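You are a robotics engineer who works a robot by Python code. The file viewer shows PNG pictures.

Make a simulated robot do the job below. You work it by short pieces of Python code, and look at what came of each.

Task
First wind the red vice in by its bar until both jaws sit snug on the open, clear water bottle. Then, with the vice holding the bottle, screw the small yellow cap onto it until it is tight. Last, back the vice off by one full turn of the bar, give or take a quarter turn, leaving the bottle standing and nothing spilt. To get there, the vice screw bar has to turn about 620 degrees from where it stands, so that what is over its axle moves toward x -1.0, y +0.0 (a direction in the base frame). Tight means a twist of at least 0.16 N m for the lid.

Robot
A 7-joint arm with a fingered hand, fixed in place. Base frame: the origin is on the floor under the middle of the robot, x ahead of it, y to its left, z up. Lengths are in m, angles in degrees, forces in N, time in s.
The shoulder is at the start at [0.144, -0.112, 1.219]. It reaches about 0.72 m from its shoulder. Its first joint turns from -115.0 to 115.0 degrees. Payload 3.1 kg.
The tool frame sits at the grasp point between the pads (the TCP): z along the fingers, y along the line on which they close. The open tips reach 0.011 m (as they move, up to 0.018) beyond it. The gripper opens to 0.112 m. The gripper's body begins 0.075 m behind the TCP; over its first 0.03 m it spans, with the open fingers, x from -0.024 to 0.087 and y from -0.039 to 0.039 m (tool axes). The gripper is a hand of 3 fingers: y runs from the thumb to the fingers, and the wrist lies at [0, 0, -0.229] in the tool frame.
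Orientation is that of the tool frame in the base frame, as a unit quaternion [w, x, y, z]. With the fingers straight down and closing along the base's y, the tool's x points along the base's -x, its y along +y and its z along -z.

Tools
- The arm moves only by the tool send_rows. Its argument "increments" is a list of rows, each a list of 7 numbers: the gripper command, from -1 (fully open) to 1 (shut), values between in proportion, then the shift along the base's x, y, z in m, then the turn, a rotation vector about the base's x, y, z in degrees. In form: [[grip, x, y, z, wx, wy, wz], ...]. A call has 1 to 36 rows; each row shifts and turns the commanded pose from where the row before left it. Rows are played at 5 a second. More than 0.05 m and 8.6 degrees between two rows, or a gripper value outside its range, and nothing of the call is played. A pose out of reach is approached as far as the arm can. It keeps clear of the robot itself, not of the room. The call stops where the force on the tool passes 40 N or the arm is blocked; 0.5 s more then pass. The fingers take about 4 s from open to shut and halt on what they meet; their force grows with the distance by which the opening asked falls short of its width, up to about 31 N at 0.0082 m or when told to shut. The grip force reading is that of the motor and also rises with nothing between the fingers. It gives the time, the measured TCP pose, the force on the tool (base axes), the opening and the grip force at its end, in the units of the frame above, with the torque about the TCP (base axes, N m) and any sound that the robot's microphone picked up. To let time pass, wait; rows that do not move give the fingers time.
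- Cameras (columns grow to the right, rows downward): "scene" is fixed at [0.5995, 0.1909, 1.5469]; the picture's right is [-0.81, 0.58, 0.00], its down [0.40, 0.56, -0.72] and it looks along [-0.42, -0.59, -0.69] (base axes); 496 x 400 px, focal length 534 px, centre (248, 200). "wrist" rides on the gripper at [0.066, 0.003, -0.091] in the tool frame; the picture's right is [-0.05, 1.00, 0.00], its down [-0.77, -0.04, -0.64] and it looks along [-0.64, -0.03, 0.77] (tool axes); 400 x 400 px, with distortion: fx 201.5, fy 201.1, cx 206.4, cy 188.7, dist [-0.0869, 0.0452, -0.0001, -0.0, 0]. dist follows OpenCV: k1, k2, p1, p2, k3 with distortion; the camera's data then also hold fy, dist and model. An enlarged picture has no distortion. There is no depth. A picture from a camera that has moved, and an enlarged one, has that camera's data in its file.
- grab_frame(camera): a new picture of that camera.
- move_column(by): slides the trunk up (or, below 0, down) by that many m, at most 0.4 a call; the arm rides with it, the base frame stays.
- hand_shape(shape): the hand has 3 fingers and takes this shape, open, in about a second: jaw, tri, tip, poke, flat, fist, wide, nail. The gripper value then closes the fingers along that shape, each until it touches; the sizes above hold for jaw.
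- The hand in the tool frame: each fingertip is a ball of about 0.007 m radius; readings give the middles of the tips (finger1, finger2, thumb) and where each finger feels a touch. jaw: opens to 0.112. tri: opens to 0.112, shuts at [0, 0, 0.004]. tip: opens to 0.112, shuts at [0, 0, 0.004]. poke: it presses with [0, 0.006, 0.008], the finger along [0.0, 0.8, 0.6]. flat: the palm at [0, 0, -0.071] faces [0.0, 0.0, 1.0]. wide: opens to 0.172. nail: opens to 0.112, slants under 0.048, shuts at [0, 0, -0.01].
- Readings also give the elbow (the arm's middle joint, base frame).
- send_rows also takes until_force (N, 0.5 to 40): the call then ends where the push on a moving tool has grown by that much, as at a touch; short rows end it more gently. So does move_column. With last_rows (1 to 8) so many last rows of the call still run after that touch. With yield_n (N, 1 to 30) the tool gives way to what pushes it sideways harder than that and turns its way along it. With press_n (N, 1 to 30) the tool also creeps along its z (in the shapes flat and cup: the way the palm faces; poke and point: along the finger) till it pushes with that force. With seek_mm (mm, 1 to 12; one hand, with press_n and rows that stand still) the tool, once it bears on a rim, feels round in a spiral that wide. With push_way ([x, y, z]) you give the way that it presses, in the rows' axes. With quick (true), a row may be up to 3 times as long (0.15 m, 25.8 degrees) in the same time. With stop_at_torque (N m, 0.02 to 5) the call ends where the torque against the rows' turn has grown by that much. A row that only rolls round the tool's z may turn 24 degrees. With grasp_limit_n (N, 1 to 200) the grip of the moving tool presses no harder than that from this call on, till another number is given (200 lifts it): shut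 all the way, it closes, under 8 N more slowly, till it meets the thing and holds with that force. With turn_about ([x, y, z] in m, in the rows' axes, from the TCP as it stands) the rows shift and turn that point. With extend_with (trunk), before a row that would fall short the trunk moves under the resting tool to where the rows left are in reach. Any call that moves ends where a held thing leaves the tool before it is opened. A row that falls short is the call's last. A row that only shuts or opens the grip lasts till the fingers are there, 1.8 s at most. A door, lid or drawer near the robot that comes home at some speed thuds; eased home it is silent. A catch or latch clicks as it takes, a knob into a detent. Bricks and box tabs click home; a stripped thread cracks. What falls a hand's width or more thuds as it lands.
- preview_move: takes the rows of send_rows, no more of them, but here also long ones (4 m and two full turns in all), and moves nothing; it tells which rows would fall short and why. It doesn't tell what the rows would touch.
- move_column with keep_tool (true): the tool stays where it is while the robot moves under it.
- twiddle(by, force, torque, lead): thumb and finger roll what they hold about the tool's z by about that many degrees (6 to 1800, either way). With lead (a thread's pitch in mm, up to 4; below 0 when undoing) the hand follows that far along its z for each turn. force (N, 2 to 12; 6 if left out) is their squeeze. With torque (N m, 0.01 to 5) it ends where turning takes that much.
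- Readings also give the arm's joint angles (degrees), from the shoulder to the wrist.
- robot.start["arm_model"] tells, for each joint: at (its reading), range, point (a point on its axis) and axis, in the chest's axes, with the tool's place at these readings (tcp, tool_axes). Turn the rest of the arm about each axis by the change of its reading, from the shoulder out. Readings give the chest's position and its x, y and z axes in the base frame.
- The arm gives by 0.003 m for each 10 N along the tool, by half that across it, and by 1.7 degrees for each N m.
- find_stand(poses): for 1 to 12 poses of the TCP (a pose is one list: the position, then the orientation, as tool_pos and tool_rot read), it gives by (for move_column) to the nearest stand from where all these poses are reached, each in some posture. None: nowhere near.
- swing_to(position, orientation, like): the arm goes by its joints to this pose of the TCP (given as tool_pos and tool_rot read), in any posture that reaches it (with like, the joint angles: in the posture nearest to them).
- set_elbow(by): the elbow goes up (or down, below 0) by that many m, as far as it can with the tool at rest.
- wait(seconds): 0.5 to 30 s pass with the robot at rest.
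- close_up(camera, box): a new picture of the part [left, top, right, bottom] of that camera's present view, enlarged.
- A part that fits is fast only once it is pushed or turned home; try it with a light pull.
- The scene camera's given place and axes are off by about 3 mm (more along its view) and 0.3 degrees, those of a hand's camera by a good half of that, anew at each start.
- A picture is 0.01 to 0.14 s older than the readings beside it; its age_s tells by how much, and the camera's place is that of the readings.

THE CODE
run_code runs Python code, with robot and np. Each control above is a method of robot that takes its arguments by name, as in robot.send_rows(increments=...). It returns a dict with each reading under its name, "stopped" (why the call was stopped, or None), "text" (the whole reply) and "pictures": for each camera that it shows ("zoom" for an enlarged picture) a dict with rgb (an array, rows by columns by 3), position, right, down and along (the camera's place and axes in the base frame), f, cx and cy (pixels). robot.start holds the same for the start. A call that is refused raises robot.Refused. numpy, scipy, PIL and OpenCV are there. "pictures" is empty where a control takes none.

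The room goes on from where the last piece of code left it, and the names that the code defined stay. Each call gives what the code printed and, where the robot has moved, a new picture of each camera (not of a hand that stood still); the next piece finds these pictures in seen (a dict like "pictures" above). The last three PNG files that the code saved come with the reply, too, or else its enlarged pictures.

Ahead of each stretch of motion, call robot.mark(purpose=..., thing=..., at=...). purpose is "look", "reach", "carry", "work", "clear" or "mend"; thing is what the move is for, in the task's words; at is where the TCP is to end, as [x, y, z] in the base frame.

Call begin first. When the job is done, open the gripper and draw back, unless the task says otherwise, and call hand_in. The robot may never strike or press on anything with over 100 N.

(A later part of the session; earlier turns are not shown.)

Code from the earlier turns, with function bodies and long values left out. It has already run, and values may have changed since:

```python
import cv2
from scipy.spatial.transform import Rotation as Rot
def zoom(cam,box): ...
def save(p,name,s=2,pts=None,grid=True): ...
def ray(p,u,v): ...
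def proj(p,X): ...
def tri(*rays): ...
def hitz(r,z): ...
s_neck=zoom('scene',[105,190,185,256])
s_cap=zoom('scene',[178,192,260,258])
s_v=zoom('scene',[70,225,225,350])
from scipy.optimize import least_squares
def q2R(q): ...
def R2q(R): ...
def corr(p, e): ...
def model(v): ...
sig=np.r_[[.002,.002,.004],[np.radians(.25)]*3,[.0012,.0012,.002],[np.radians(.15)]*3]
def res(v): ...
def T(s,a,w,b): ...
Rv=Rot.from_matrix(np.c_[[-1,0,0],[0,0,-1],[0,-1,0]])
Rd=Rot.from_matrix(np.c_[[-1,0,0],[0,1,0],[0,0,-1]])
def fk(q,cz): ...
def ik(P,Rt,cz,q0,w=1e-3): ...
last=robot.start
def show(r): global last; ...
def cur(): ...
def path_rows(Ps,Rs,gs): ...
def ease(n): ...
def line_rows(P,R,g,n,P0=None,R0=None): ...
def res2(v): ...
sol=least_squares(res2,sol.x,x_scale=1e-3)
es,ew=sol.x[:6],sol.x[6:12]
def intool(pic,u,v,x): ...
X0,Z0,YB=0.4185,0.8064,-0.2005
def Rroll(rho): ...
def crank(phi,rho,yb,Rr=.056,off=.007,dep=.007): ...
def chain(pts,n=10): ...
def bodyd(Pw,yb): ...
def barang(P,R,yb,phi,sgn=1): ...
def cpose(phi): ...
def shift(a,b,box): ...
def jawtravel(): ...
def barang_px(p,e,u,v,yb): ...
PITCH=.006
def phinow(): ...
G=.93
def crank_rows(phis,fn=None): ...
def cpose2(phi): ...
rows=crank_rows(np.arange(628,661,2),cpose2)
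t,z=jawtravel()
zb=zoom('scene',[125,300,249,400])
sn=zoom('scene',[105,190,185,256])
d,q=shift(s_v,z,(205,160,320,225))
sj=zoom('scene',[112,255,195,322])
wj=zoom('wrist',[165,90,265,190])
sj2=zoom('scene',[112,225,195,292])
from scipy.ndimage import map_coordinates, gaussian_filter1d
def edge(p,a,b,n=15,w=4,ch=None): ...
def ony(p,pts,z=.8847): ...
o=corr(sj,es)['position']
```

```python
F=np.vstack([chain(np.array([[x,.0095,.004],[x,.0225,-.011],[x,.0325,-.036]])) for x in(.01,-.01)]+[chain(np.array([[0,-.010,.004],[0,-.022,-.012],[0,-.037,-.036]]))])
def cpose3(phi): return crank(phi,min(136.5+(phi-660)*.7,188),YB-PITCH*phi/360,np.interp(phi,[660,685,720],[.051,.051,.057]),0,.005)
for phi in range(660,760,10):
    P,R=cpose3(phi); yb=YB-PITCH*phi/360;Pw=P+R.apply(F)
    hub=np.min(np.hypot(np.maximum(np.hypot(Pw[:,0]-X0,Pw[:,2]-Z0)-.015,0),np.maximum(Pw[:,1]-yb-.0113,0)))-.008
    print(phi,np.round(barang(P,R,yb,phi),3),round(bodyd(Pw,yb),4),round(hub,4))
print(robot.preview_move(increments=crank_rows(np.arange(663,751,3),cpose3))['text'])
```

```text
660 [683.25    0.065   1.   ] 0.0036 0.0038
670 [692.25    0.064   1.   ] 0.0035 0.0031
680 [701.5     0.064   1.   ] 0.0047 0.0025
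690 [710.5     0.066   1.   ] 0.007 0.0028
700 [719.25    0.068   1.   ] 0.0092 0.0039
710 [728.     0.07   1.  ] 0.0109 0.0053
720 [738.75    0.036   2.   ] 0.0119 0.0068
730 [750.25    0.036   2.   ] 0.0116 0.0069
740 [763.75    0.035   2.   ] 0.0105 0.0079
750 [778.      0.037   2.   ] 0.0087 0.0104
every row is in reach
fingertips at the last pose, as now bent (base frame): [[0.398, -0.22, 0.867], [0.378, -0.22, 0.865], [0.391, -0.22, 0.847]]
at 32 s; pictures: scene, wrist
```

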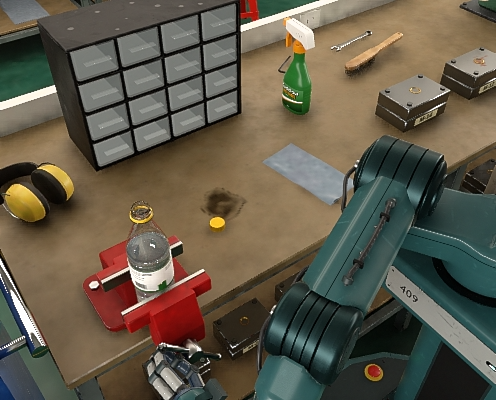

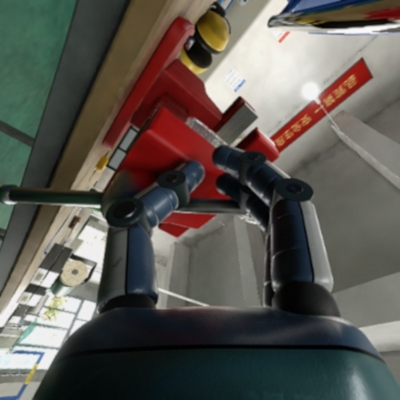

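```python
def cpose3(phi): return crank(phi,min(136.5+(phi-660)*.6,185),YB-PITCH*phi/360,np.interp(phi,[660,670,695,720],[.0515,.0525,.053,.057]),0,.005)
robot.mark(purpose='work',thing='vice screw bar',at=cpose3(705)[0].tolist())
rows=crank_rows(np.arange(663,706,3),cpose3)+[[G,0,0,0,0,0,0]]*3
show(robot.send_rows(increments=rows,until_force=3))
print(phinow())
t,z=jawtravel();print(t)
sj_=zoom('scene',[112,255,195,322]);print(shift(sj,sj_,(125,100,330,190)))
zb=zoom('scene',[125,300,249,400]);save(sj_,'a.png');save(zb,'b.png')
```

```text
{'t': 34.8, 'stopped': "stopped in row 13: the force on the tool changed by as much as was asked; the commanded pose now lies on the row's line, as far along as the tool got", 'tool_pos': [0.4409, -0.2158, 0.8542], 'tool_rot': [0.691, 0.696, 0.14, -0.138], 'ft_force': [-0.9, 0.4, 0.2], 'ft_torque': [0.02, -0.01, 0.0], 'grip_width': 0.0034, 'finger_force': 0.1, 'joint angles': [68.5, -92.1, 88.9, 67.3, -68.1, 98.9, 135.4]}
['fingertips: [[0.01, 0.0092, 0.0041], [-0.0098, 0.0095, 0.0054], [0.0003, -0.0085, 0.0036]]', "joints allow a turn about the tool's z of: [60.0, -330.0]", "stopped in row 13: the force on the tool changed by as much as was asked; the commanded pose now lies on the row's line, as far along as the tool got"]
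(np.float64(334.89130745726163), np.float64(0.052788256269742394))
[[ 0.0001 -0.0114  0.    ]
 [-0.0001 -0.0116 -0.    ]]
(array([-0.0036,  0.0046]), np.float32(0.99976707))
at 35 s; pictures: scene, wrist, a.png, b.png
```

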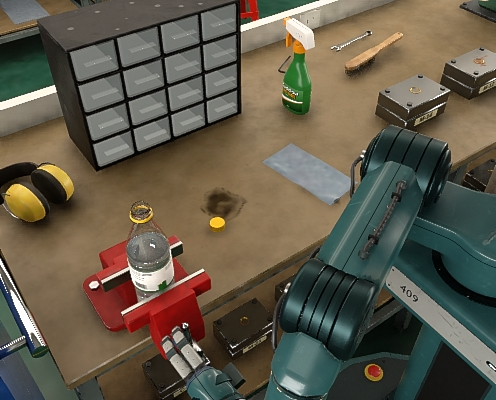

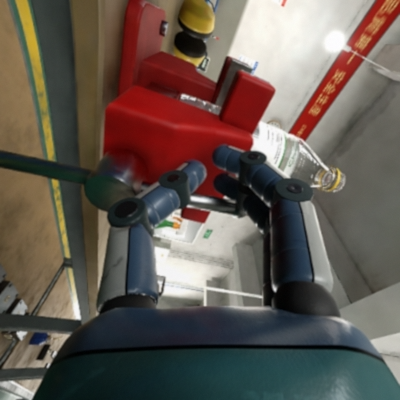

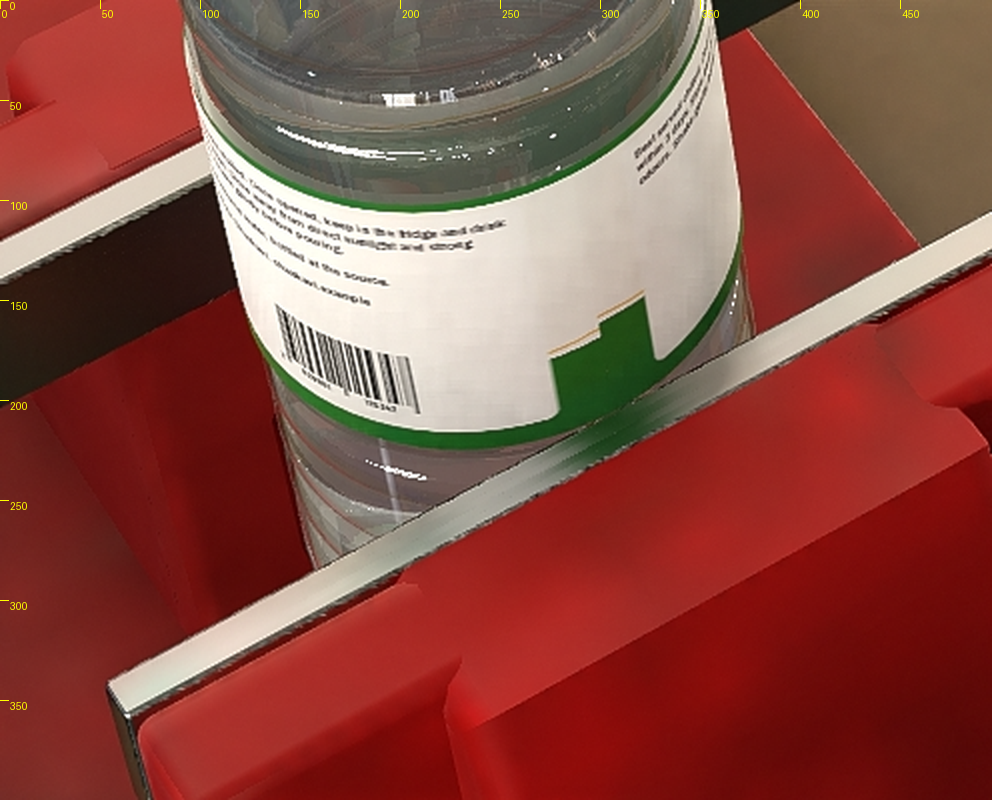

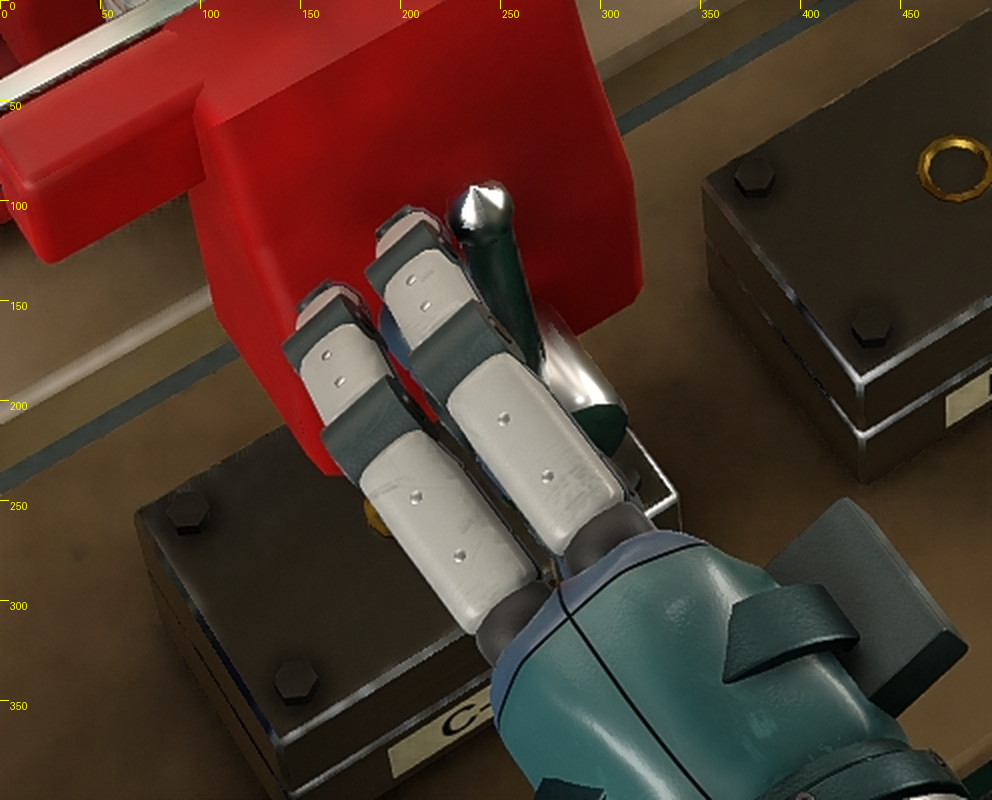

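```python
print(barang_px(zb,es,240.5,107,YB-.0115))
robot.mark(purpose='work',thing='vice screw bar',at=cpose3(699)[0].tolist())
rows=crank_rows([696,697,698,699],cpose3)+[[G,0,0,0,0,0,0]]*4
show(robot.send_rows(increments=rows))
print(phinow())
sj_=zoom('scene',[112,255,195,322]);print(shift(sj,sj_,(125,100,330,190)))
zb=zoom('scene',[125,300,249,400]);save(zb,'b.png')
```

```text
(np.float64(-3.7670530251121925), np.float64(0.0740556519094536))
{'t': 36.5, 'stopped': None, 'tool_pos': [0.4401, -0.2173, 0.8568], 'tool_rot': [0.698, 0.696, 0.12, -0.118], 'ft_force': [2.5, 0.8, -0.2], 'ft_torque': [0.01, -0.01, -0.01], 'grip_width': 0.0035, 'finger_force': 0.1, 'joint angles': [69.5, -93.0, 89.0, 67.3, -68.6, 99.4, 138.8]}
['mean force: [2.56, 1.18, -1.16]', 'fingertips: [[0.01, 0.0092, 0.0041], [-0.0098, 0.0095, 0.0054], [-0.0001, -0.0084, 0.0024]]', 'touch: [-, [-0.016, 0.0174, -0.0046], [-0.0068, -0.0196, -0.0087]]', "joints allow a turn about the tool's z of: [60.0, -340.0]"]
(np.float64(336.8014094863518), np.float64(0.05483356636222014))
(array([-0.0047,  0.0018]), np.float32(0.99971575))
at 37 s; pictures: scene, wrist, b.png
```

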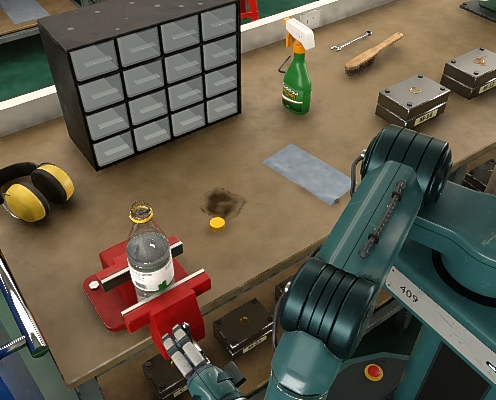

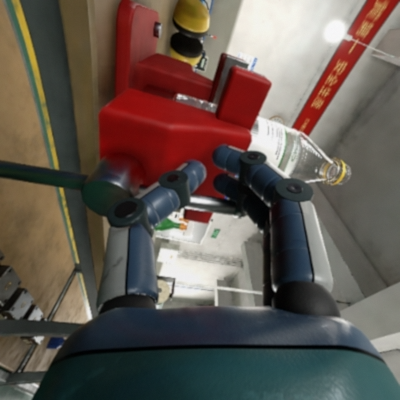

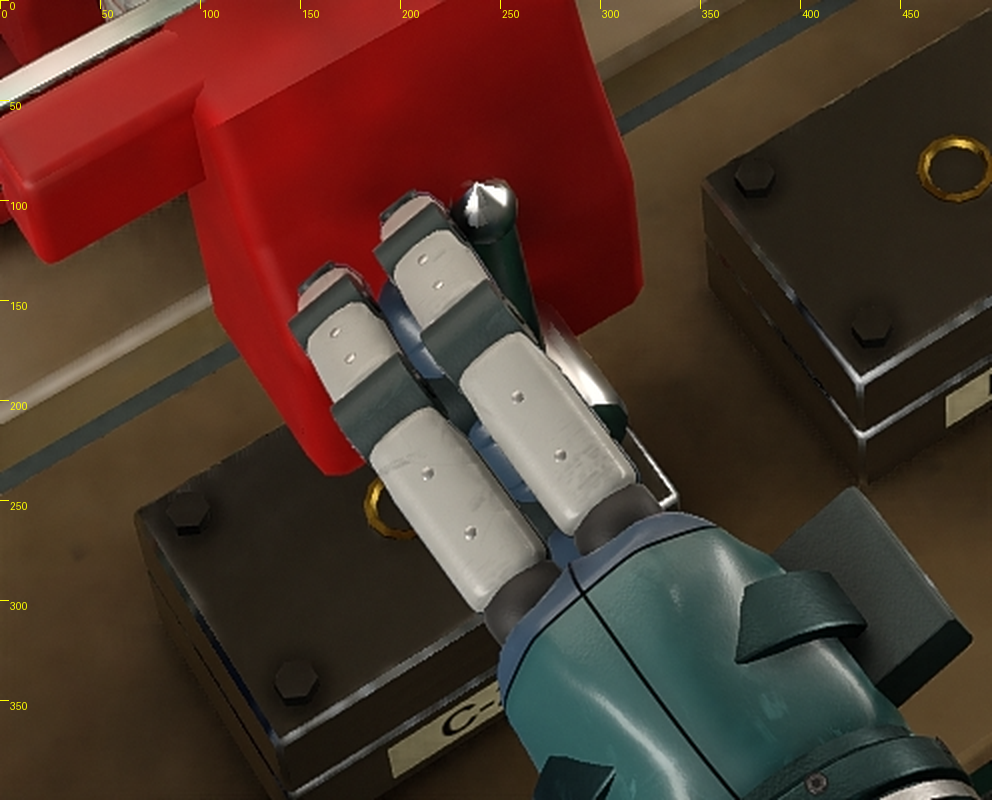

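```python
def cpose4(phi): return crank(phi,min(160.5+(phi-697)*.55,188),YB-PITCH*phi/360,np.interp(phi,[697,715],[.055,.059]),0,.005)
robot.mark(purpose='work',thing='vice screw bar',at=cpose4(737)[0].tolist())
rows=crank_rows(np.arange(699.5,738,2.5),cpose4)+[[G,0,0,0,0,0,0]]*3
show(robot.send_rows(increments=rows,until_force=4))
print(phinow())
t,z=jawtravel();print(t)
sj_=zoom('scene',[112,255,195,322]);print(shift(sj,sj_,(125,100,330,190)))
zb=zoom('scene',[125,300,249,400]);save(sj_,'a.png');save(zb,'b.png')
```

```text
{'t': 38.5, 'stopped': "stopped in row 7: the force on the tool changed by as much as was asked; the commanded pose now lies on the row's line, as far along as the tool got", 'tool_pos': [0.4279, -0.2173, 0.8643], 'tool_rot': [0.703, 0.704, 0.07, -0.072], 'ft_force': [1.4, 0.7, 0.9], 'ft_torque': [0.04, -0.01, -0.05], 'grip_width': 0.003, 'finger_force': 0.0, 'joint angles': [73.6, -97.7, 86.9, 69.5, -67.7, 99.3, 146.8]}
['fingertips: [[0.01, 0.0092, 0.0041], [-0.0098, 0.0095, 0.0054], [-0.0004, -0.0105, 0.0033]]', 'touch: [-, -, [-0.0063, -0.0211, -0.0079]]', "joints allow a turn about the tool's z of: [50.0, -350.0]", "stopped in row 7: the force on the tool changed by as much as was asked; the commanded pose now lies on the row's line, as far along as the tool got"]
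(np.float64(350.7785498854568), np.float64(0.05865807702269138))
[[-0.0002 -0.0116  0.    ]
 [ 0.0003 -0.0118 -0.    ]]
(array([-0.0521, -0.0624]), np.float32(0.9879753))
at 38 s; pictures: scene, wrist, a.png, b.png
```

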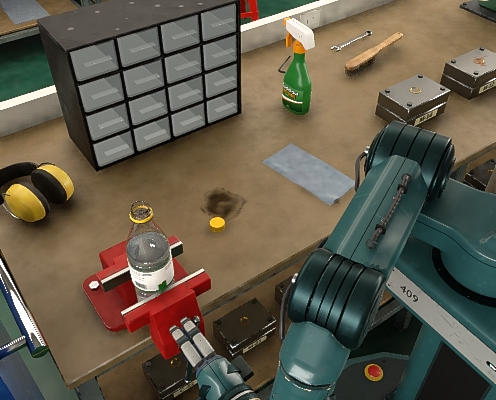

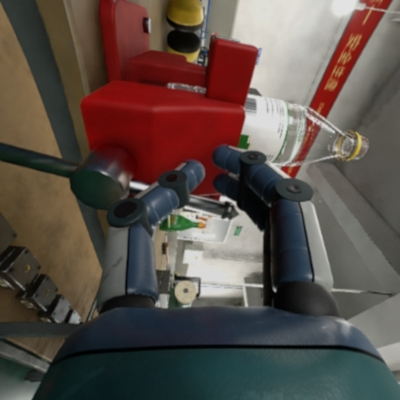

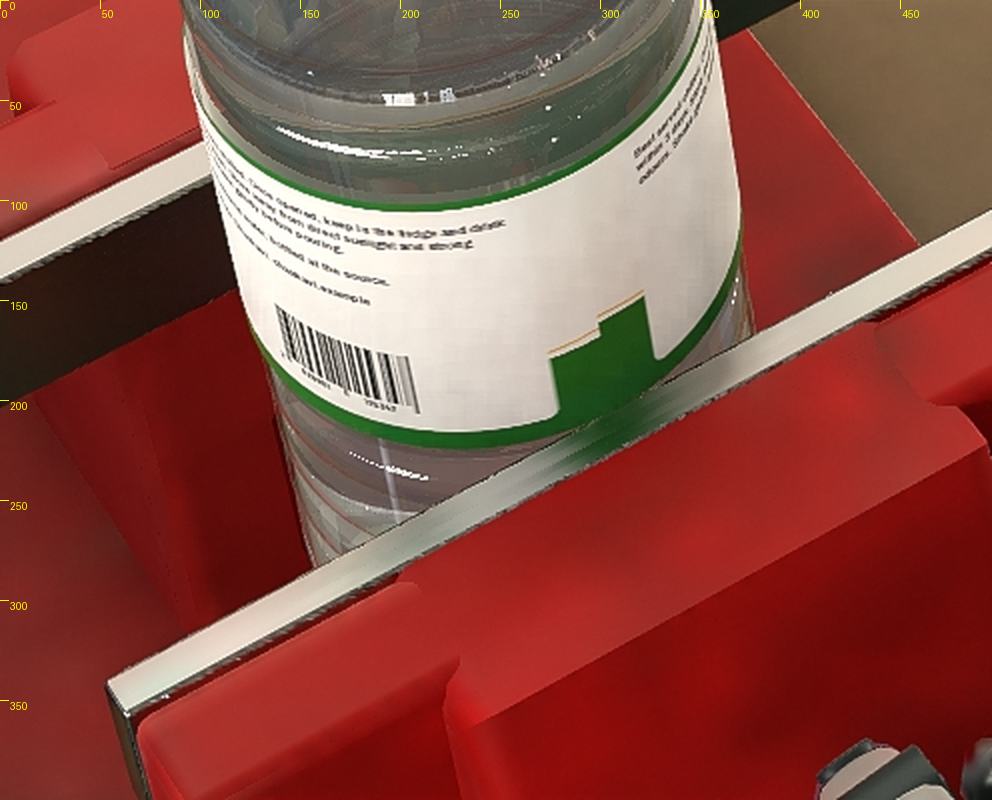

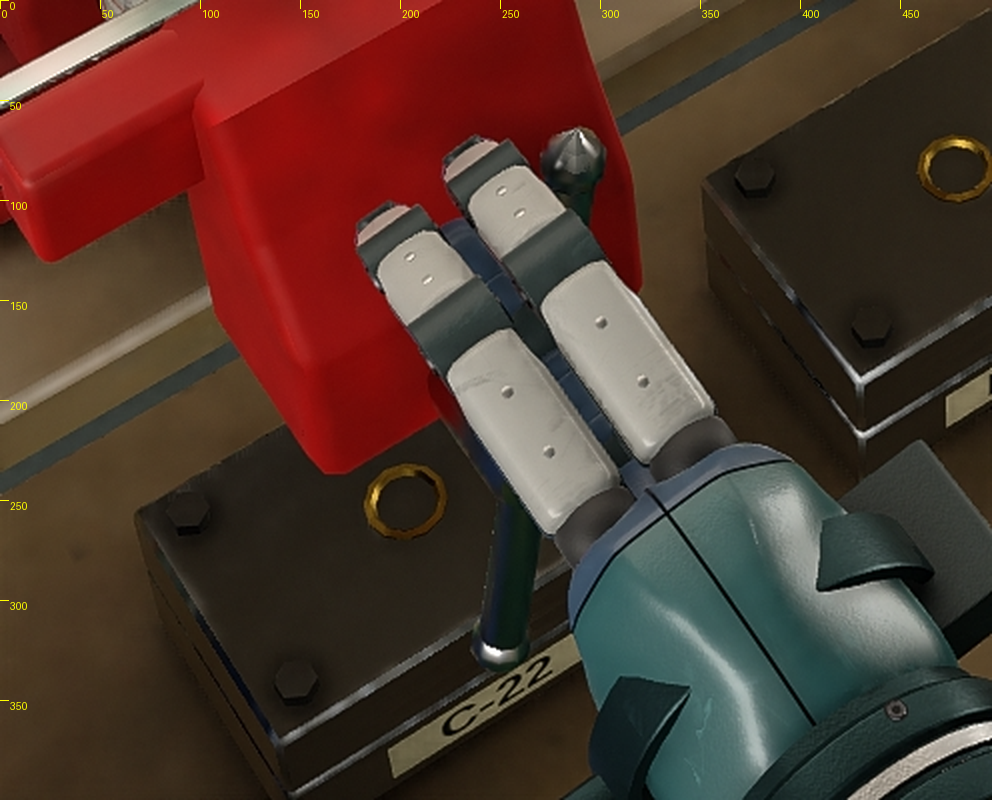

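```python
print(barang_px(zb,es,287,81,YB-.0117),barang_px(zb,es,250,321,YB-.0117))
robot.mark(purpose='work',thing='vice screw bar',at=cpose4(714)[0].tolist())
rows=crank_rows([712,713,714],cpose4)+[[G,0,0,0,0,0,0]]*4
show(robot.send_rows(increments=rows))
print(phinow())
sj_=zoom('scene',[112,255,195,322]);print(shift(sj,sj_,(125,100,330,190)))
zb2=zoom('scene',[125,300,249,400]);save(zb2,'b.png');print(shift(zb,zb2,(236,290,266,338)))
```

```text
(np.float64(11.454411118338571), np.float64(0.0745320862991721)) (np.float64(-169.2922946040008), np.float64(0.07526290581825966))
{'t': 40.2, 'stopped': None, 'tool_pos': [0.4265, -0.2163, 0.8637], 'tool_rot': [0.706, 0.703, 0.06, -0.058], 'ft_force': [4.1, 2.6, 1.2], 'ft_torque': [0.05, -0.04, -0.04], 'grip_width': 0.0041, 'finger_force': 0.0, 'joint angles': [74.2, -98.5, 87.0, 69.6, -67.7, 99.6, 149.0]}
['mean force: [4.62, 1.32, 0.8]', 'fingertips: [[0.01, 0.0092, 0.0041], [-0.0098, 0.0095, 0.0054], [0.0, -0.0093, 0.003]]', 'touch: [-, -, [-0.0064, -0.0203, -0.0071]]', "joints allow a turn about the tool's z of: [50.0, -350.0]"]
(np.float64(352.05196624192826), np.float64(0.05785576894312271))
(array([-0.0534, -0.0702]), np.float32(0.9864543))
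(array([-0.0818,  0.0406]), np.float32(0.9863424))
at 40 s; pictures: scene, wrist, b.png
```

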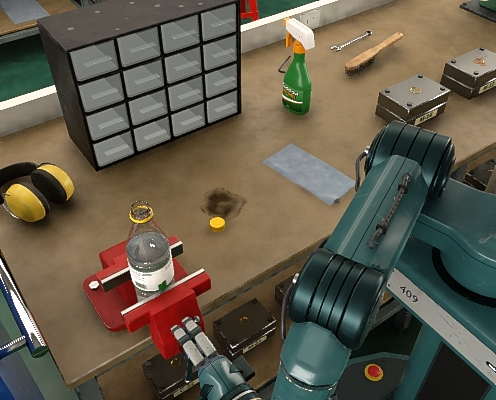

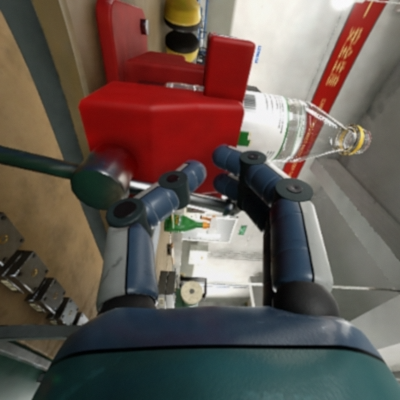

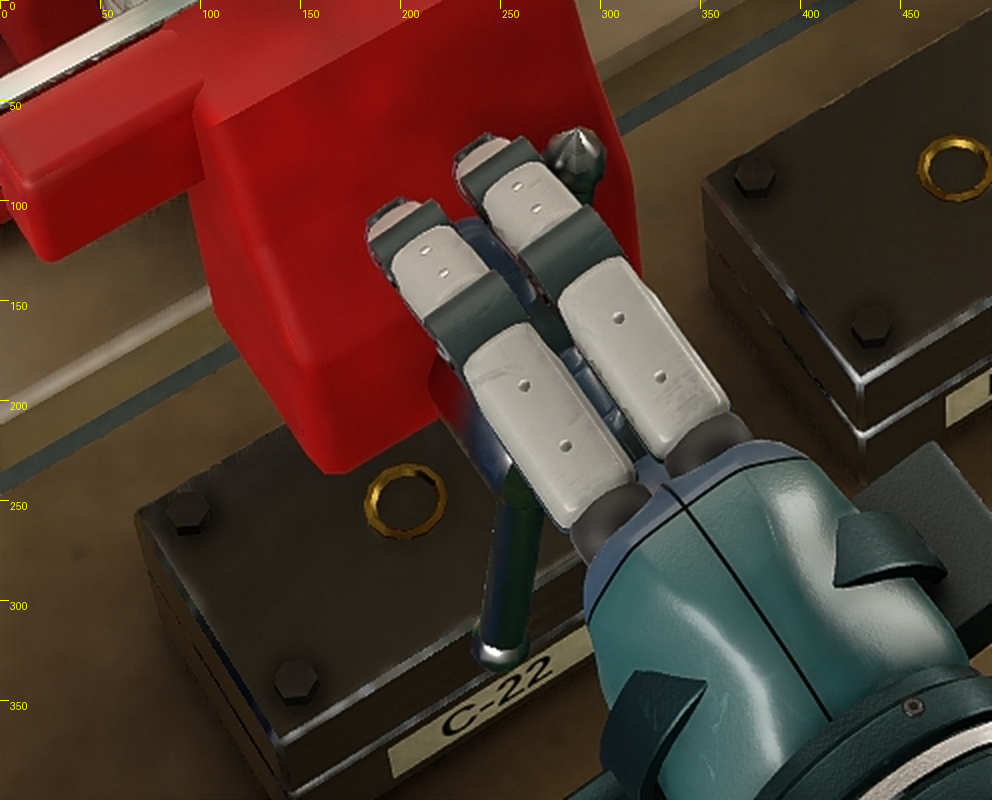

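```python
TH_SNUG=11.0; YB_SNUG=YB-.0117; zb_snug=zb2; sj_snug=sj_
def Ryaw(psi): return Rd*Rot.from_euler('z',psi,degrees=True)
def bez(C,s):
    C=[np.array(c,float) for c in C]
    while len(C)>1: C=[a*(1-s)+b*s for a,b in zip(C[:-1],C[1:])]
    return C[0]
def gw(w): return 1-2*w/.112
def clear_check(Ps,Rs,q0,cz):
    q=np.array(q0,float);out=[]
    for P,R in zip(Ps,Rs):
        q,e=ik(P,R,cz,q);_,_,pts=fk(q,cz)
        sph=[(P+R.apply(o),r) for o,r in[([0,0,-.01],.03),([0,0,-.05],.05),([0,0,-.1],.05),([.066,0,-.095],.03),([-.05,0,-.095],.03),([0,0,-.16],.05),([0,0,-.229],.07)]]+[(p,.06) for p in np.linspace(pts[3],pts[5],6)]
        db=min(np.hypot(max(np.hypot(c[0]-.418,c[1]+.317)-.033,0),max(c[2]-1.05,0))-r for c,r in sph)
        dv=min(np.linalg.norm(np.maximum(np.abs(c-[.418,-.335,.82])-[.072,.075,.066],0))-r for c,r in sph)
        out.append([db,dv,e,*q])
    return np.array(out)
CAP=hitz(ray(corr(s_cap,es),237.5,183),.772);print(CAP)
p,r=cur();Rt=Ryaw(90)
P1=np.array([.431,-.183,.866]);Pe=np.array([CAP[0],CAP[1],.845])
n=20;s=ease(n);w=(Rt*r.inv()).as_rotvec();print(np.degrees(np.linalg.norm(w)))
Ps=[p,p+[.003,.004,0],p+[.0045,.016,.001],P1]+[bez([P1,[.42,-.13,.90],[.24,-.20,.95],[CAP[0],CAP[1]+.02,.93],Pe],k) for k in s[1:]]
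Rs=[r]*4+[Rot.from_rotvec(w*k)*r for k in s[1:]]
gs=[G]*8+[gw(.056)]*(len(Ps)-8)
rows=path_rows(Ps,Rs,gs)
print(np.abs(np.array(rows)).max(0),np.linalg.norm(np.array(rows)[:,1:4],axis=1).max(),np.linalg.norm(np.array(rows)[:,4:],axis=1).max())
print(clear_check(Ps[::2],Rs[::2],last['joint angles'],last['chest position'][2]).round(3))
print(robot.preview_move(increments=rows)['text'])
```

```text
[ 0.2179 -0.4506  0.772 ]
114.68336492975006
[0.93   0.0225 0.0314 0.0114 4.8643 4.1257 4.0939] 0.03564808818811842 7.579136879794875
[[   0.048    0.024    0.      64.151  -88.512   84.267   78.909  -66.807
    97.028  154.96 ]
 [   0.064    0.04     0.      58.892  -85.28    83.805   79.916  -64.77
    97.331  155.699]
 [   0.086    0.061    0.      55.198  -85.301   80.627   84.448  -61.932
    95.681  155.886]
 [   0.094    0.07     0.      56.149  -89.686   71.757   96.768  -61.314
    88.629  154.867]
 [   0.096    0.07     0.      60.687  -97.559   59.231  113.161  -62.203
    78.696  152.959]
 [   0.089    0.055    0.      73.991 -110.022   44.377  128.864  -67.267
    67.667  147.639]
 [   0.083    0.037    0.      94.521 -117.542   28.292  141.738  -81.1
    54.615  136.968]
 [   0.09     0.059    0.     110.769 -105.439   15.298  147.    -100.238
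    34.994  117.442]
 [   0.106    0.082    0.     108.608  -73.91    11.731  143.234  -99.486
    12.007   81.49 ]
 [   0.13     0.091    0.      96.466  -41.621   18.15   132.131   -1.345
    11.537  -41.766]
 [   0.14     0.087    0.      71.408   -0.462   27.685  119.956    6.747
    24.098  -71.203]
 [   0.14     0.085    0.      58.842   17.027   37.985  105.998    1.566
    34.106  -75.779]]
would fall short: row 18 (row 18: joint 4 at its end (1 is at the shoulder); short by 0.027 m and 7.0 degrees; another posture of the arm reaches the last pose; with extend_with the robot looks for a place from which the rows are in reach)
fingertips at the last pose, as now bent (base frame): [[0.225, -0.441, 0.841], [0.225, -0.461, 0.84], [0.207, -0.451, 0.842]]
at 40 s; pictures: scene, wrist
```

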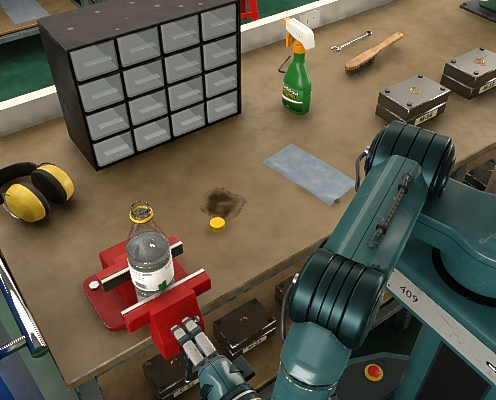

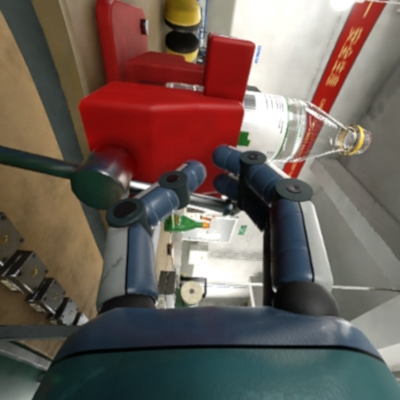

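```python
def sm(x): x=np.clip(x,0,1); return .5*x+.5*(3*x*x-2*x**3)
n=26;u=np.linspace(0,1,n+1)
rho0=np.degrees((Rv.inv()*r).as_rotvec()[2]);print(rho0)
def Rpy(pitch,psi): return Rot.from_euler('x',pitch,degrees=True)*Ryaw(psi)
Ps=[p,p+[.003,.004,0],p+[.0045,.016,.001],P1]+[bez([P1,[.43,-.11,.88],[.37,-.14,.92],[.27,-.20,.95],[.27,-.40,.94],[CAP[0],CAP[1],.91],Pe],sm(k)) for k in u[1:]]
Rs=[r]*4+[Rpy(-90*(1-sm(k/.62)),rho0+(90-rho0)*sm(k)) for k in u[1:]]
gs=[G]*8+[gw(.056)]*(len(Ps)-8)
rows=path_rows(Ps,Rs,gs)
print(np.linalg.norm(np.array(rows)[:,1:4],axis=1).max(),np.linalg.norm(np.array(rows)[:,4:],axis=1).max())
np.set_printoptions(linewidth=150)
print(clear_check(Ps[1::2],Rs[1::2],last['joint angles'],last['chest position'][2]).round(3))
print(robot.preview_move(increments=rows)['text'])
```

```text
170.42507713087724
0.03046846980414365 7.830094983643788
[[  0.052   0.028   0.     63.206 -87.961  84.512  78.076 -66.491  97.368 154.462]
 [  0.082   0.057   0.     55.491 -84.385  83.459  80.341 -62.313  97.923 156.086]
 [  0.099   0.074   0.     52.168 -83.326  74.906  88.876 -58.054  91.038 152.787]
 [  0.111   0.087   0.     50.838 -83.323  63.028  99.902 -54.144  81.537 147.141]
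 [  0.115   0.091   0.     53.483 -85.061  48.853 111.479 -50.819  70.677 137.98 ]
 [  0.107   0.082   0.     62.324 -89.061  34.33  120.768 -47.308  59.895 123.162]
 [  0.09    0.059   0.     75.019 -90.52   21.583 126.954 -41.815  49.237 100.016]
 [  0.062   0.036   0.     85.464 -82.523  13.093 129.646 -29.886  40.276  64.643]
 [  0.051   0.045   0.     87.686 -62.512  10.868 128.35  -11.908  37.985  20.391]
 [  0.062   0.062   0.     79.224 -32.415  14.224 123.688  -0.397  41.873 -17.78 ]
 [  0.082   0.074   0.     65.925  -3.521  19.665 118.325  -0.059  42.034 -40.912]
 [  0.108   0.079   0.     56.443  15.483  27.679 109.578  -0.063  42.76  -57.166]
 [  0.129   0.083   0.     51.475  25.121  34.593 102.813  -0.066  42.608 -67.8  ]
 [  0.139   0.085   0.     48.454  30.442  39.639  99.232  -0.069  41.141 -75.076]
 [  0.139   0.085   0.     46.298  33.624  43.193  97.658  -0.072  39.16  -79.869]]
every row is in reach
fingertips at the last pose, as now bent (base frame): [[0.226, -0.441, 0.841], [0.226, -0.461, 0.84], [0.208, -0.451, 0.842]]
at 40 s; pictures: scene, wrist
```

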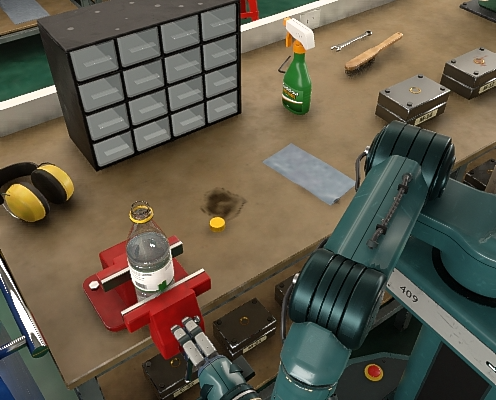

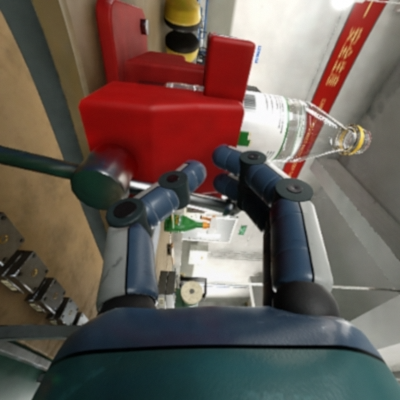

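```python
robot.mark(purpose='clear',thing='vice screw bar',at=P1.tolist())
show(robot.send_rows(increments=rows[:3]))
w2=(dict(last),zoom('wrist',[0,60,400,260]),robot.grab_frame(camera='wrist')['pictures']['wrist'])
uv=proj(corr(w2[2],ew),[.418,-.3167,1.028])[0]
w2_neck=zoom('wrist',[int(uv[0]-33),int(uv[1]-33),int(uv[0]+34),int(uv[1]+34)])
if last['stopped'] is None:
    robot.mark(purpose='reach',thing='small yellow cap',at=Pe.tolist())
    show(robot.send_rows(increments=rows[3:]))
W3=robot.grab_frame(camera='wrist')['pictures']['wrist']
uv=proj(corr(W3,ew),CAP)[0]
w3_cap=zoom('wrist',[int(uv[0]-40),int(uv[1]-40),int(uv[0]+40),int(uv[1]+40)])
zb=zoom('scene',[125,300,249,400]);print(shift(zb_snug,zb,(236,290,266,338)))
save(w2_neck,'a.png',pts=proj(corr(w2_neck,ew),[.4181,-.3167,1.0344]));save(w3_cap,'b.png',pts=proj(corr(w3_cap,ew),CAP));save(zb,'c.png')
```

```text
{'t': 41.3, 'stopped': None, 'tool_pos': [0.431, -0.1858, 0.8664], 'tool_rot': [0.707, 0.702, 0.061, -0.06], 'ft_force': [0.1, -0.1, -0.9], 'ft_torque': [0.02, 0.03, 0.01], 'grip_width': 0.0032, 'finger_force': 0.1, 'joint angles': [69.5, -98.1, 87.5, 67.2, -64.0, 102.0, 147.7]}
['fingertips: [[0.01, 0.0092, 0.0041], [-0.0098, 0.0095, 0.0054], [0.0009, -0.0098, 0.0043]]', "joints allow a turn about the tool's z of: [50.0, -350.0]"]
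{'t': 47.7, 'stopped': None, 'tool_pos': [0.2163, -0.4507, 0.8447], 'tool_rot': [-0.001, 0.706, 0.708, -0.001], 'ft_force': [-0.4, 0.0, -0.1], 'ft_torque': [0.01, -0.01, -0.01], 'grip_width': 0.056, 'finger_force': 0.0, 'joint angles': [99.1, -39.0, 44.1, 96.0, -0.3, 40.0, -59.9]}
['fingertips: [[0.0104, 0.0345, 0.004], [-0.0102, 0.0347, 0.0052], [0.0005, -0.0361, 0.0035]]', "joints allow a turn about the tool's z of: [250.0, -110.0]"]
(array([-0.0107, -0.0059]), np.float32(0.9993699))
at 48 s; pictures: scene, wrist, a.png, b.png, c.png
```

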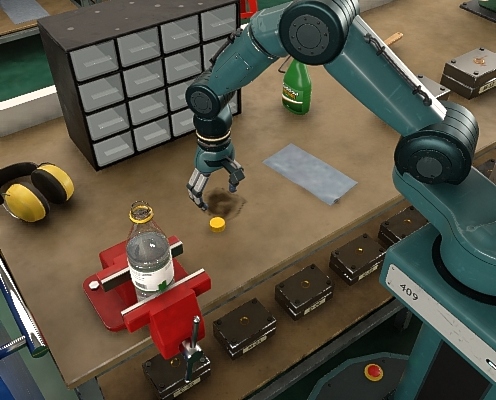

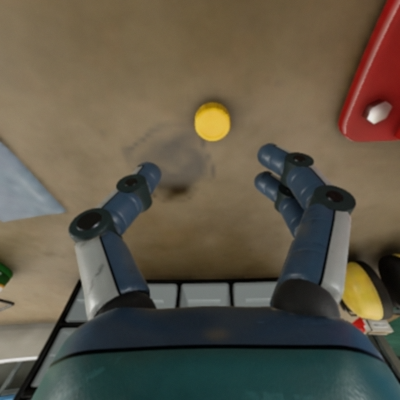

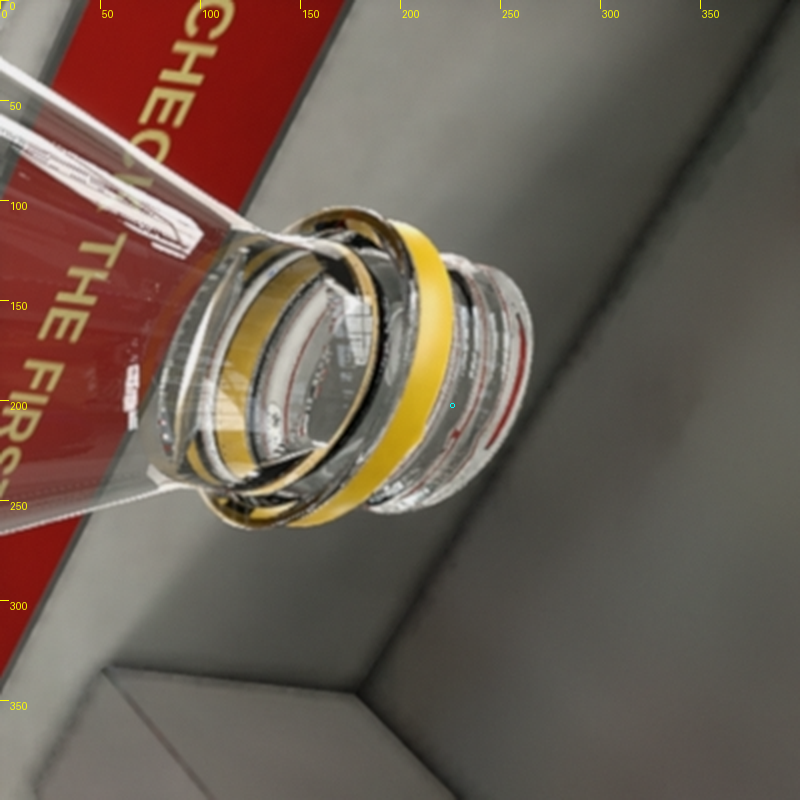

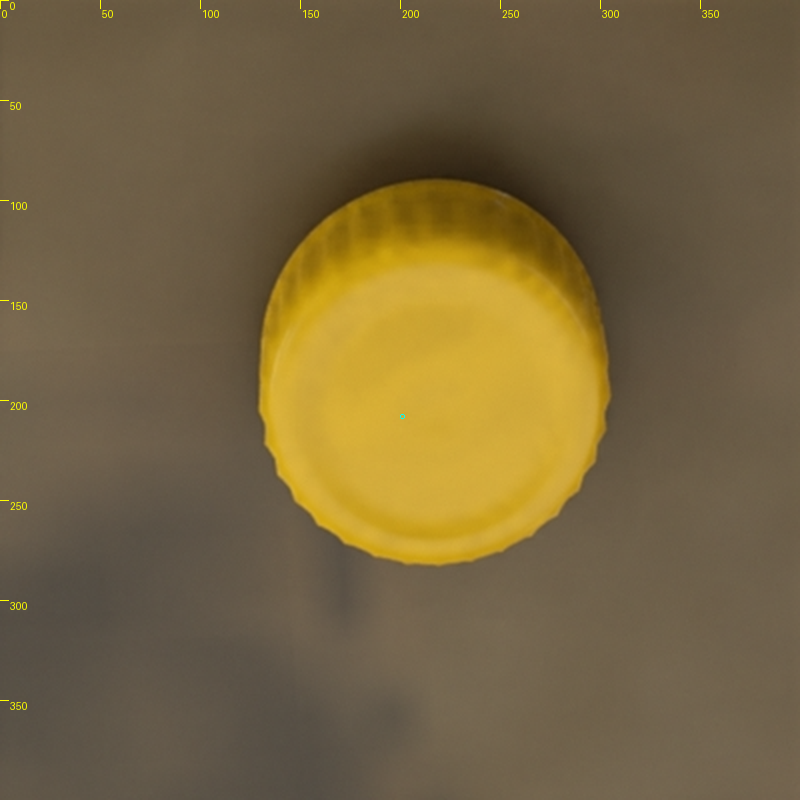

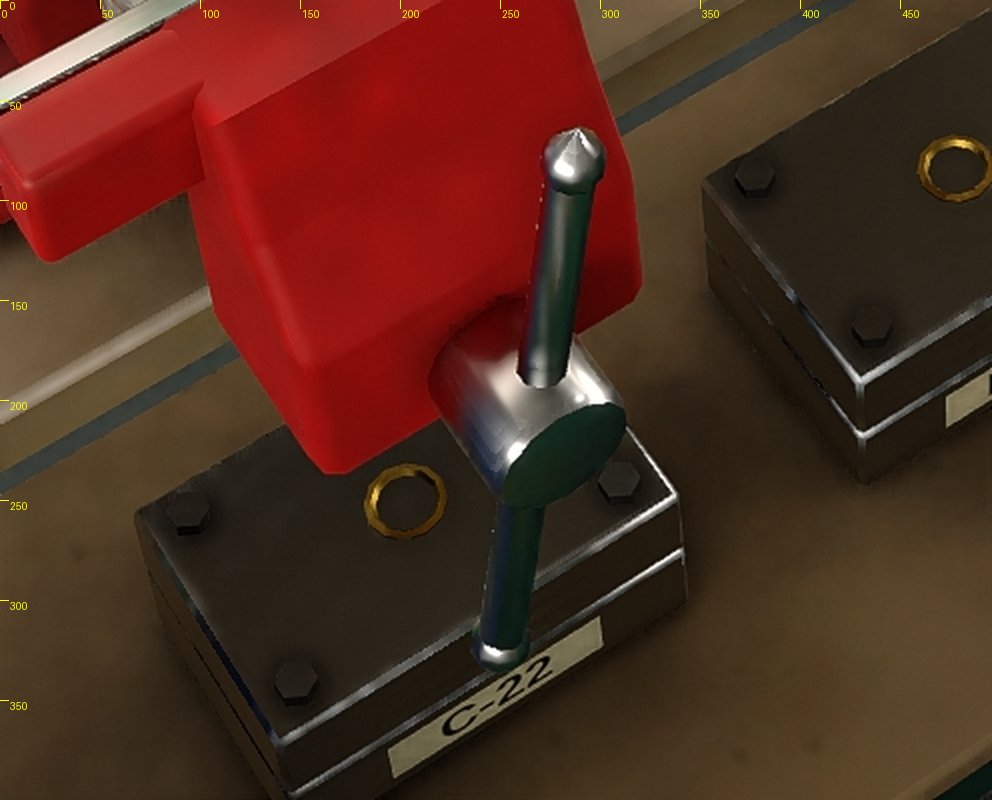

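```python
def ymask(p):
    hsv=cv2.cvtColor(p['rgb'].astype(np.uint8),cv2.COLOR_RGB2HSV)
    m=((hsv[...,0]>15)&(hsv[...,0]<35)&(hsv[...,1]>165)&(hsv[...,2]>85)).astype(np.uint8)
    cs,_=cv2.findContours(m,cv2.RETR_EXTERNAL,cv2.CHAIN_APPROX_NONE)
    return max(cs,key=cv2.contourArea)[:,0,:].astype(float)+.5
ang=np.radians(np.arange(0,360,3));circ=np.c_[np.cos(ang),np.sin(ang),0*ang]
dirs=np.c_[np.cos(ang[::10]),np.sin(ang[::10])]
def cappts(c,r,h): return np.vstack([c+circ*r,c+circ*r+[0,0,h-.001],c+circ*(r-.001)+[0,0,h]])
sup={'s':(ymask(s_cap)@dirs.T).max(0)+.5,'w':(ymask(w3_cap)@dirs.T).max(0)+.5}
L3=dict(last)
w3_f=zoom('wrist',[240,130,307,197]);w3_t=zoom('wrist',[115,145,182,212])
p,R=cur();tips3=p+R.apply(np.array(last['fingertips']))
save(w3_f,'a.png',pts=proj(corr(w3_f,ew),tips3));save(w3_t,'b.png',pts=proj(corr(w3_t,ew),tips3))
s3=zoom('scene',[175,165,258,235]);save(s3,'c.png',pts=proj(corr(s3,es),tips3))
def res3(v):
    r=res2(v[:26]);C=cappts(v[26:29],v[29],v[30])
    r+=list(((proj(corr(s_cap,v[:6]),C)@dirs.T).max(0)-sup['s'])/1.5)
    r+=list(((proj(corr(w3_cap,v[6:12]),C)@dirs.T).max(0)-sup['w'])/2.5)
    return r
sol3=least_squares(res3,np.r_[sol.x,.219,-.45,.758,.0155,.014],x_scale=1e-3);print(sol3.x[:12]/sig);print(sol3.x[12:]);print(np.array(sol3.fun[12:]).round(1))
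print(np.sqrt(np.diag(np.linalg.inv(sol3.jac.T@sol3.jac)))[12:])
```

```text
[-0.1148  0.4887  0.6962 -0.8495 -0.9036 -0.8136 -1.22    1.5106 -0.5578  0.5459 -1.1052  0.2636]
[ 0.4204 -0.201   0.8069 -0.0028  0.0754  0.5199  0.0112  0.8847 -0.149  -0.0731  0.0707 -0.     -0.1119  1.0345  0.2201 -0.4529  0.7563  0.0157
  0.0129]
[ 0.2 -0.9  0.6 -0.   0.  -0.6  0.6 -0.2 -0.   1.3 -1.4  0.   0.1  0.3 -0.2  0.1  0.5  0.5 -0.1 -0.2  0.  -0.8  0.   0.5 -0.6  0.1  0.2 -0.6 -0.2
 -0.3  0.5 -0.5  0.2 -0.  -0.2 -0.2  0.1  1.2 -0.8 -0.5  0.2  0.3 -0.2 -1.   0.   0.1 -0.3 -0.3 -0.2 -0.1  0.3  0.3  0.3  0.1  0.2  0.5  0.3 -0.3
  0.3  0.7  0.1 -0.4]
[0.001  0.0006 0.0008 0.0029 0.0005 0.0029 0.0003 0.0014 0.0011 0.0008 0.0003 0.0003 0.0012 0.0012 0.0006 0.0018 0.0023 0.0003 0.0009]
at 48 s; pictures: a.png, b.png, c.png
```

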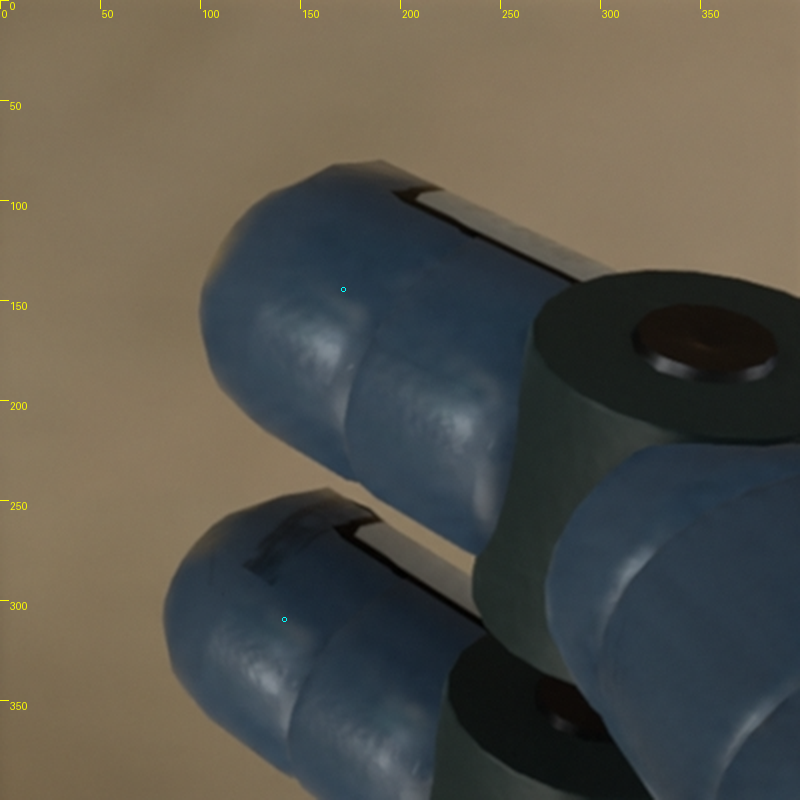

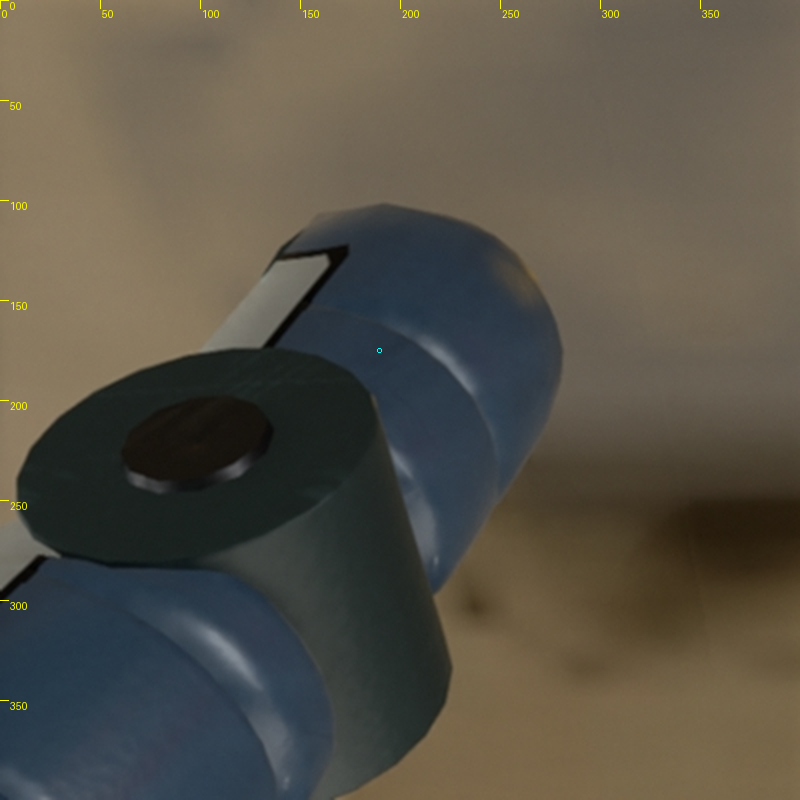

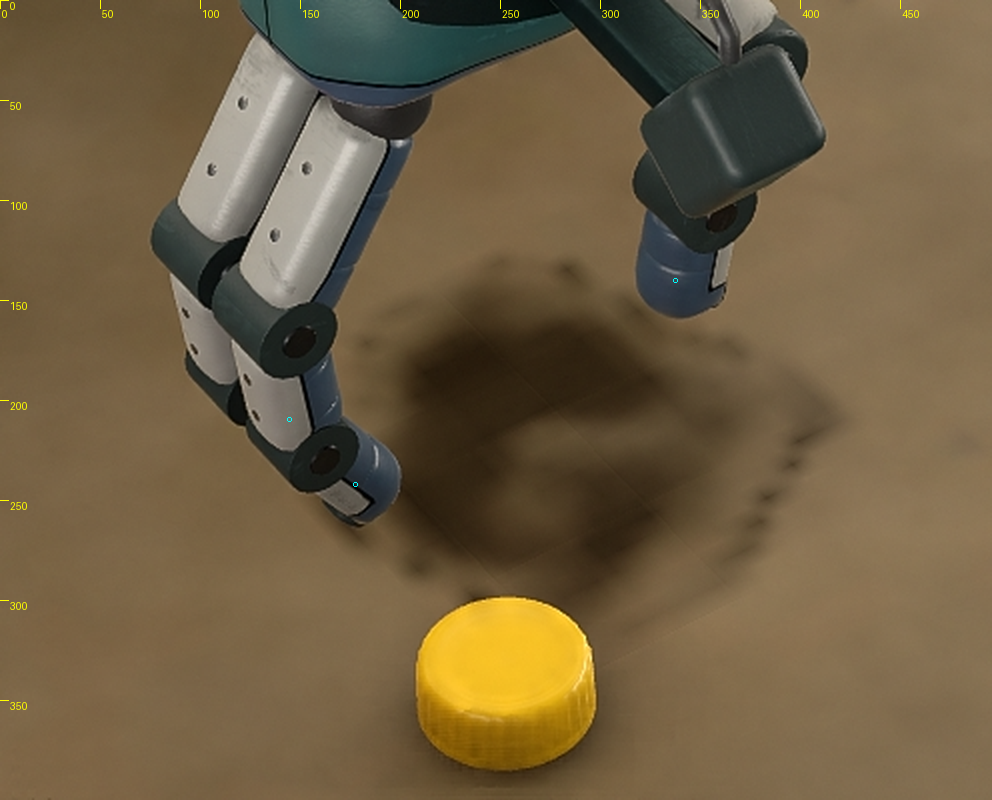

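```python
es,ew=sol3.x[:6],sol3.x[6:12]
robot.mark(purpose='reach',thing='small yellow cap',at=[.2195,-.4529,.768])
show(robot.send_rows(increments=line_rows([.2195,-.4529,.784],Ryaw(90),gw(.046),6)))
W4=robot.grab_frame(camera='wrist')['pictures']['wrist']
uv=proj(corr(W4,ew),sol3.x[26:29]+[0,0,.007])[0]
w4_cap=zoom('wrist',[int(uv[0]-50),int(uv[1]-50),int(uv[0]+50),int(uv[1]+50)])
sup['w4']=(ymask(w4_cap)@dirs.T).max(0)+.5
def res4(v):
    r=res3(v);C=cappts(v[26:29],v[29],v[30])
    r+=list(((proj(corr(w4_cap,v[6:12]),C)@dirs.T).max(0)-sup['w4'])/2.5)
    for pic,i,uv in[(w3_f,0,(180,158)),(w3_f,1,(151,313)),(w3_t,2,(204,176))]:
        r+=list((proj(corr(pic,v[6:12]),tips3[i])[0]-uv)/7)
    for i,uv in[(0,(178,240)),(2,(340,137))]:
        r+=list((proj(corr(s3,v[:6]),tips3[i])[0]-uv)/3)
    return r
sol4=least_squares(res4,sol3.x,x_scale=1e-3);print(sol4.x[:12]/sig);print(sol4.x[12:]);print(np.array(sol4.fun[12:]).round(1))
print(np.sqrt(np.diag(np.linalg.inv(sol4.jac.T@sol4.jac)))[12:])
save(w4_cap,'a.png',pts=proj(corr(w4_cap,sol4.x[6:12]),cappts(sol4.x[26:29],*sol4.x[29:31])[::5]))
```

```text
{'t': 49.3, 'stopped': None, 'tool_pos': [0.2203, -0.4541, 0.7845], 'tool_rot': [0.002, 0.707, 0.707, 0.0], 'ft_force': [-0.1, 0.3, -0.4], 'ft_torque': [-0.01, -0.01, 0.0], 'grip_width': 0.0456, 'finger_force': 0.1, 'joint angles': [97.6, -37.2, 55.0, 93.3, 0.1, 31.4, -60.6]}
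['fingertips: [[0.0098, 0.0289, 0.0039], [-0.0103, 0.0299, 0.0044], [0.0, -0.03, 0.003]]', "joints allow a turn about the tool's z of: [250.0, -110.0]"]
[ 0.1072  0.649   1.129  -0.4871 -0.4973 -0.4035 -1.2955 -0.5547 -1.2039 -0.1828 -1.9226  0.5744]
[ 0.4181 -0.2015  0.8073 -0.0051  0.0752  0.5214  0.0112  0.885  -0.1488 -0.0729  0.0706 -0.0001 -0.1122  1.034   0.2197 -0.4487  0.7618  0.015
  0.0136]
[ 0.3 -1.   0.4 -0.1 -0.2 -0.3  0.7 -0.6 -0.   1.4 -1.4 -0.2  0.1  0.2 -0.2  0.1  0.5  0.5 -0.1 -0.3  0.  -0.7 -0.   0.5 -0.6  0.   0.3 -0.6 -0.2
 -0.3  0.4 -0.5  0.4  0.4 -0.5 -0.4 -0.1  1.4 -2.  -1.4 -0.6 -0.3 -1.  -2.1 -1.2 -0.6 -0.6 -0.4 -0.5 -0.9 -0.   0.9  1.5  1.5  1.4  1.1 -0.1 -1.3
 -1.1 -0.8 -1.3 -1.5  0.6  0.1 -0.6 -0.8 -0.7  0.2  0.4  0.5  2.1  2.8  2.3  1.   0.3 -0.6  0.1  0.7 -0.8  1.2  0.3  1.2 -0.2  1.3]
[0.0005 0.0005 0.0005 0.0027 0.0004 0.0029 0.0003 0.0012 0.001  0.0008 0.0003 0.0003 0.0011 0.0011 0.0003 0.0007 0.001  0.0002 0.0007]
at 49 s; pictures: scene, wrist, a.png
```

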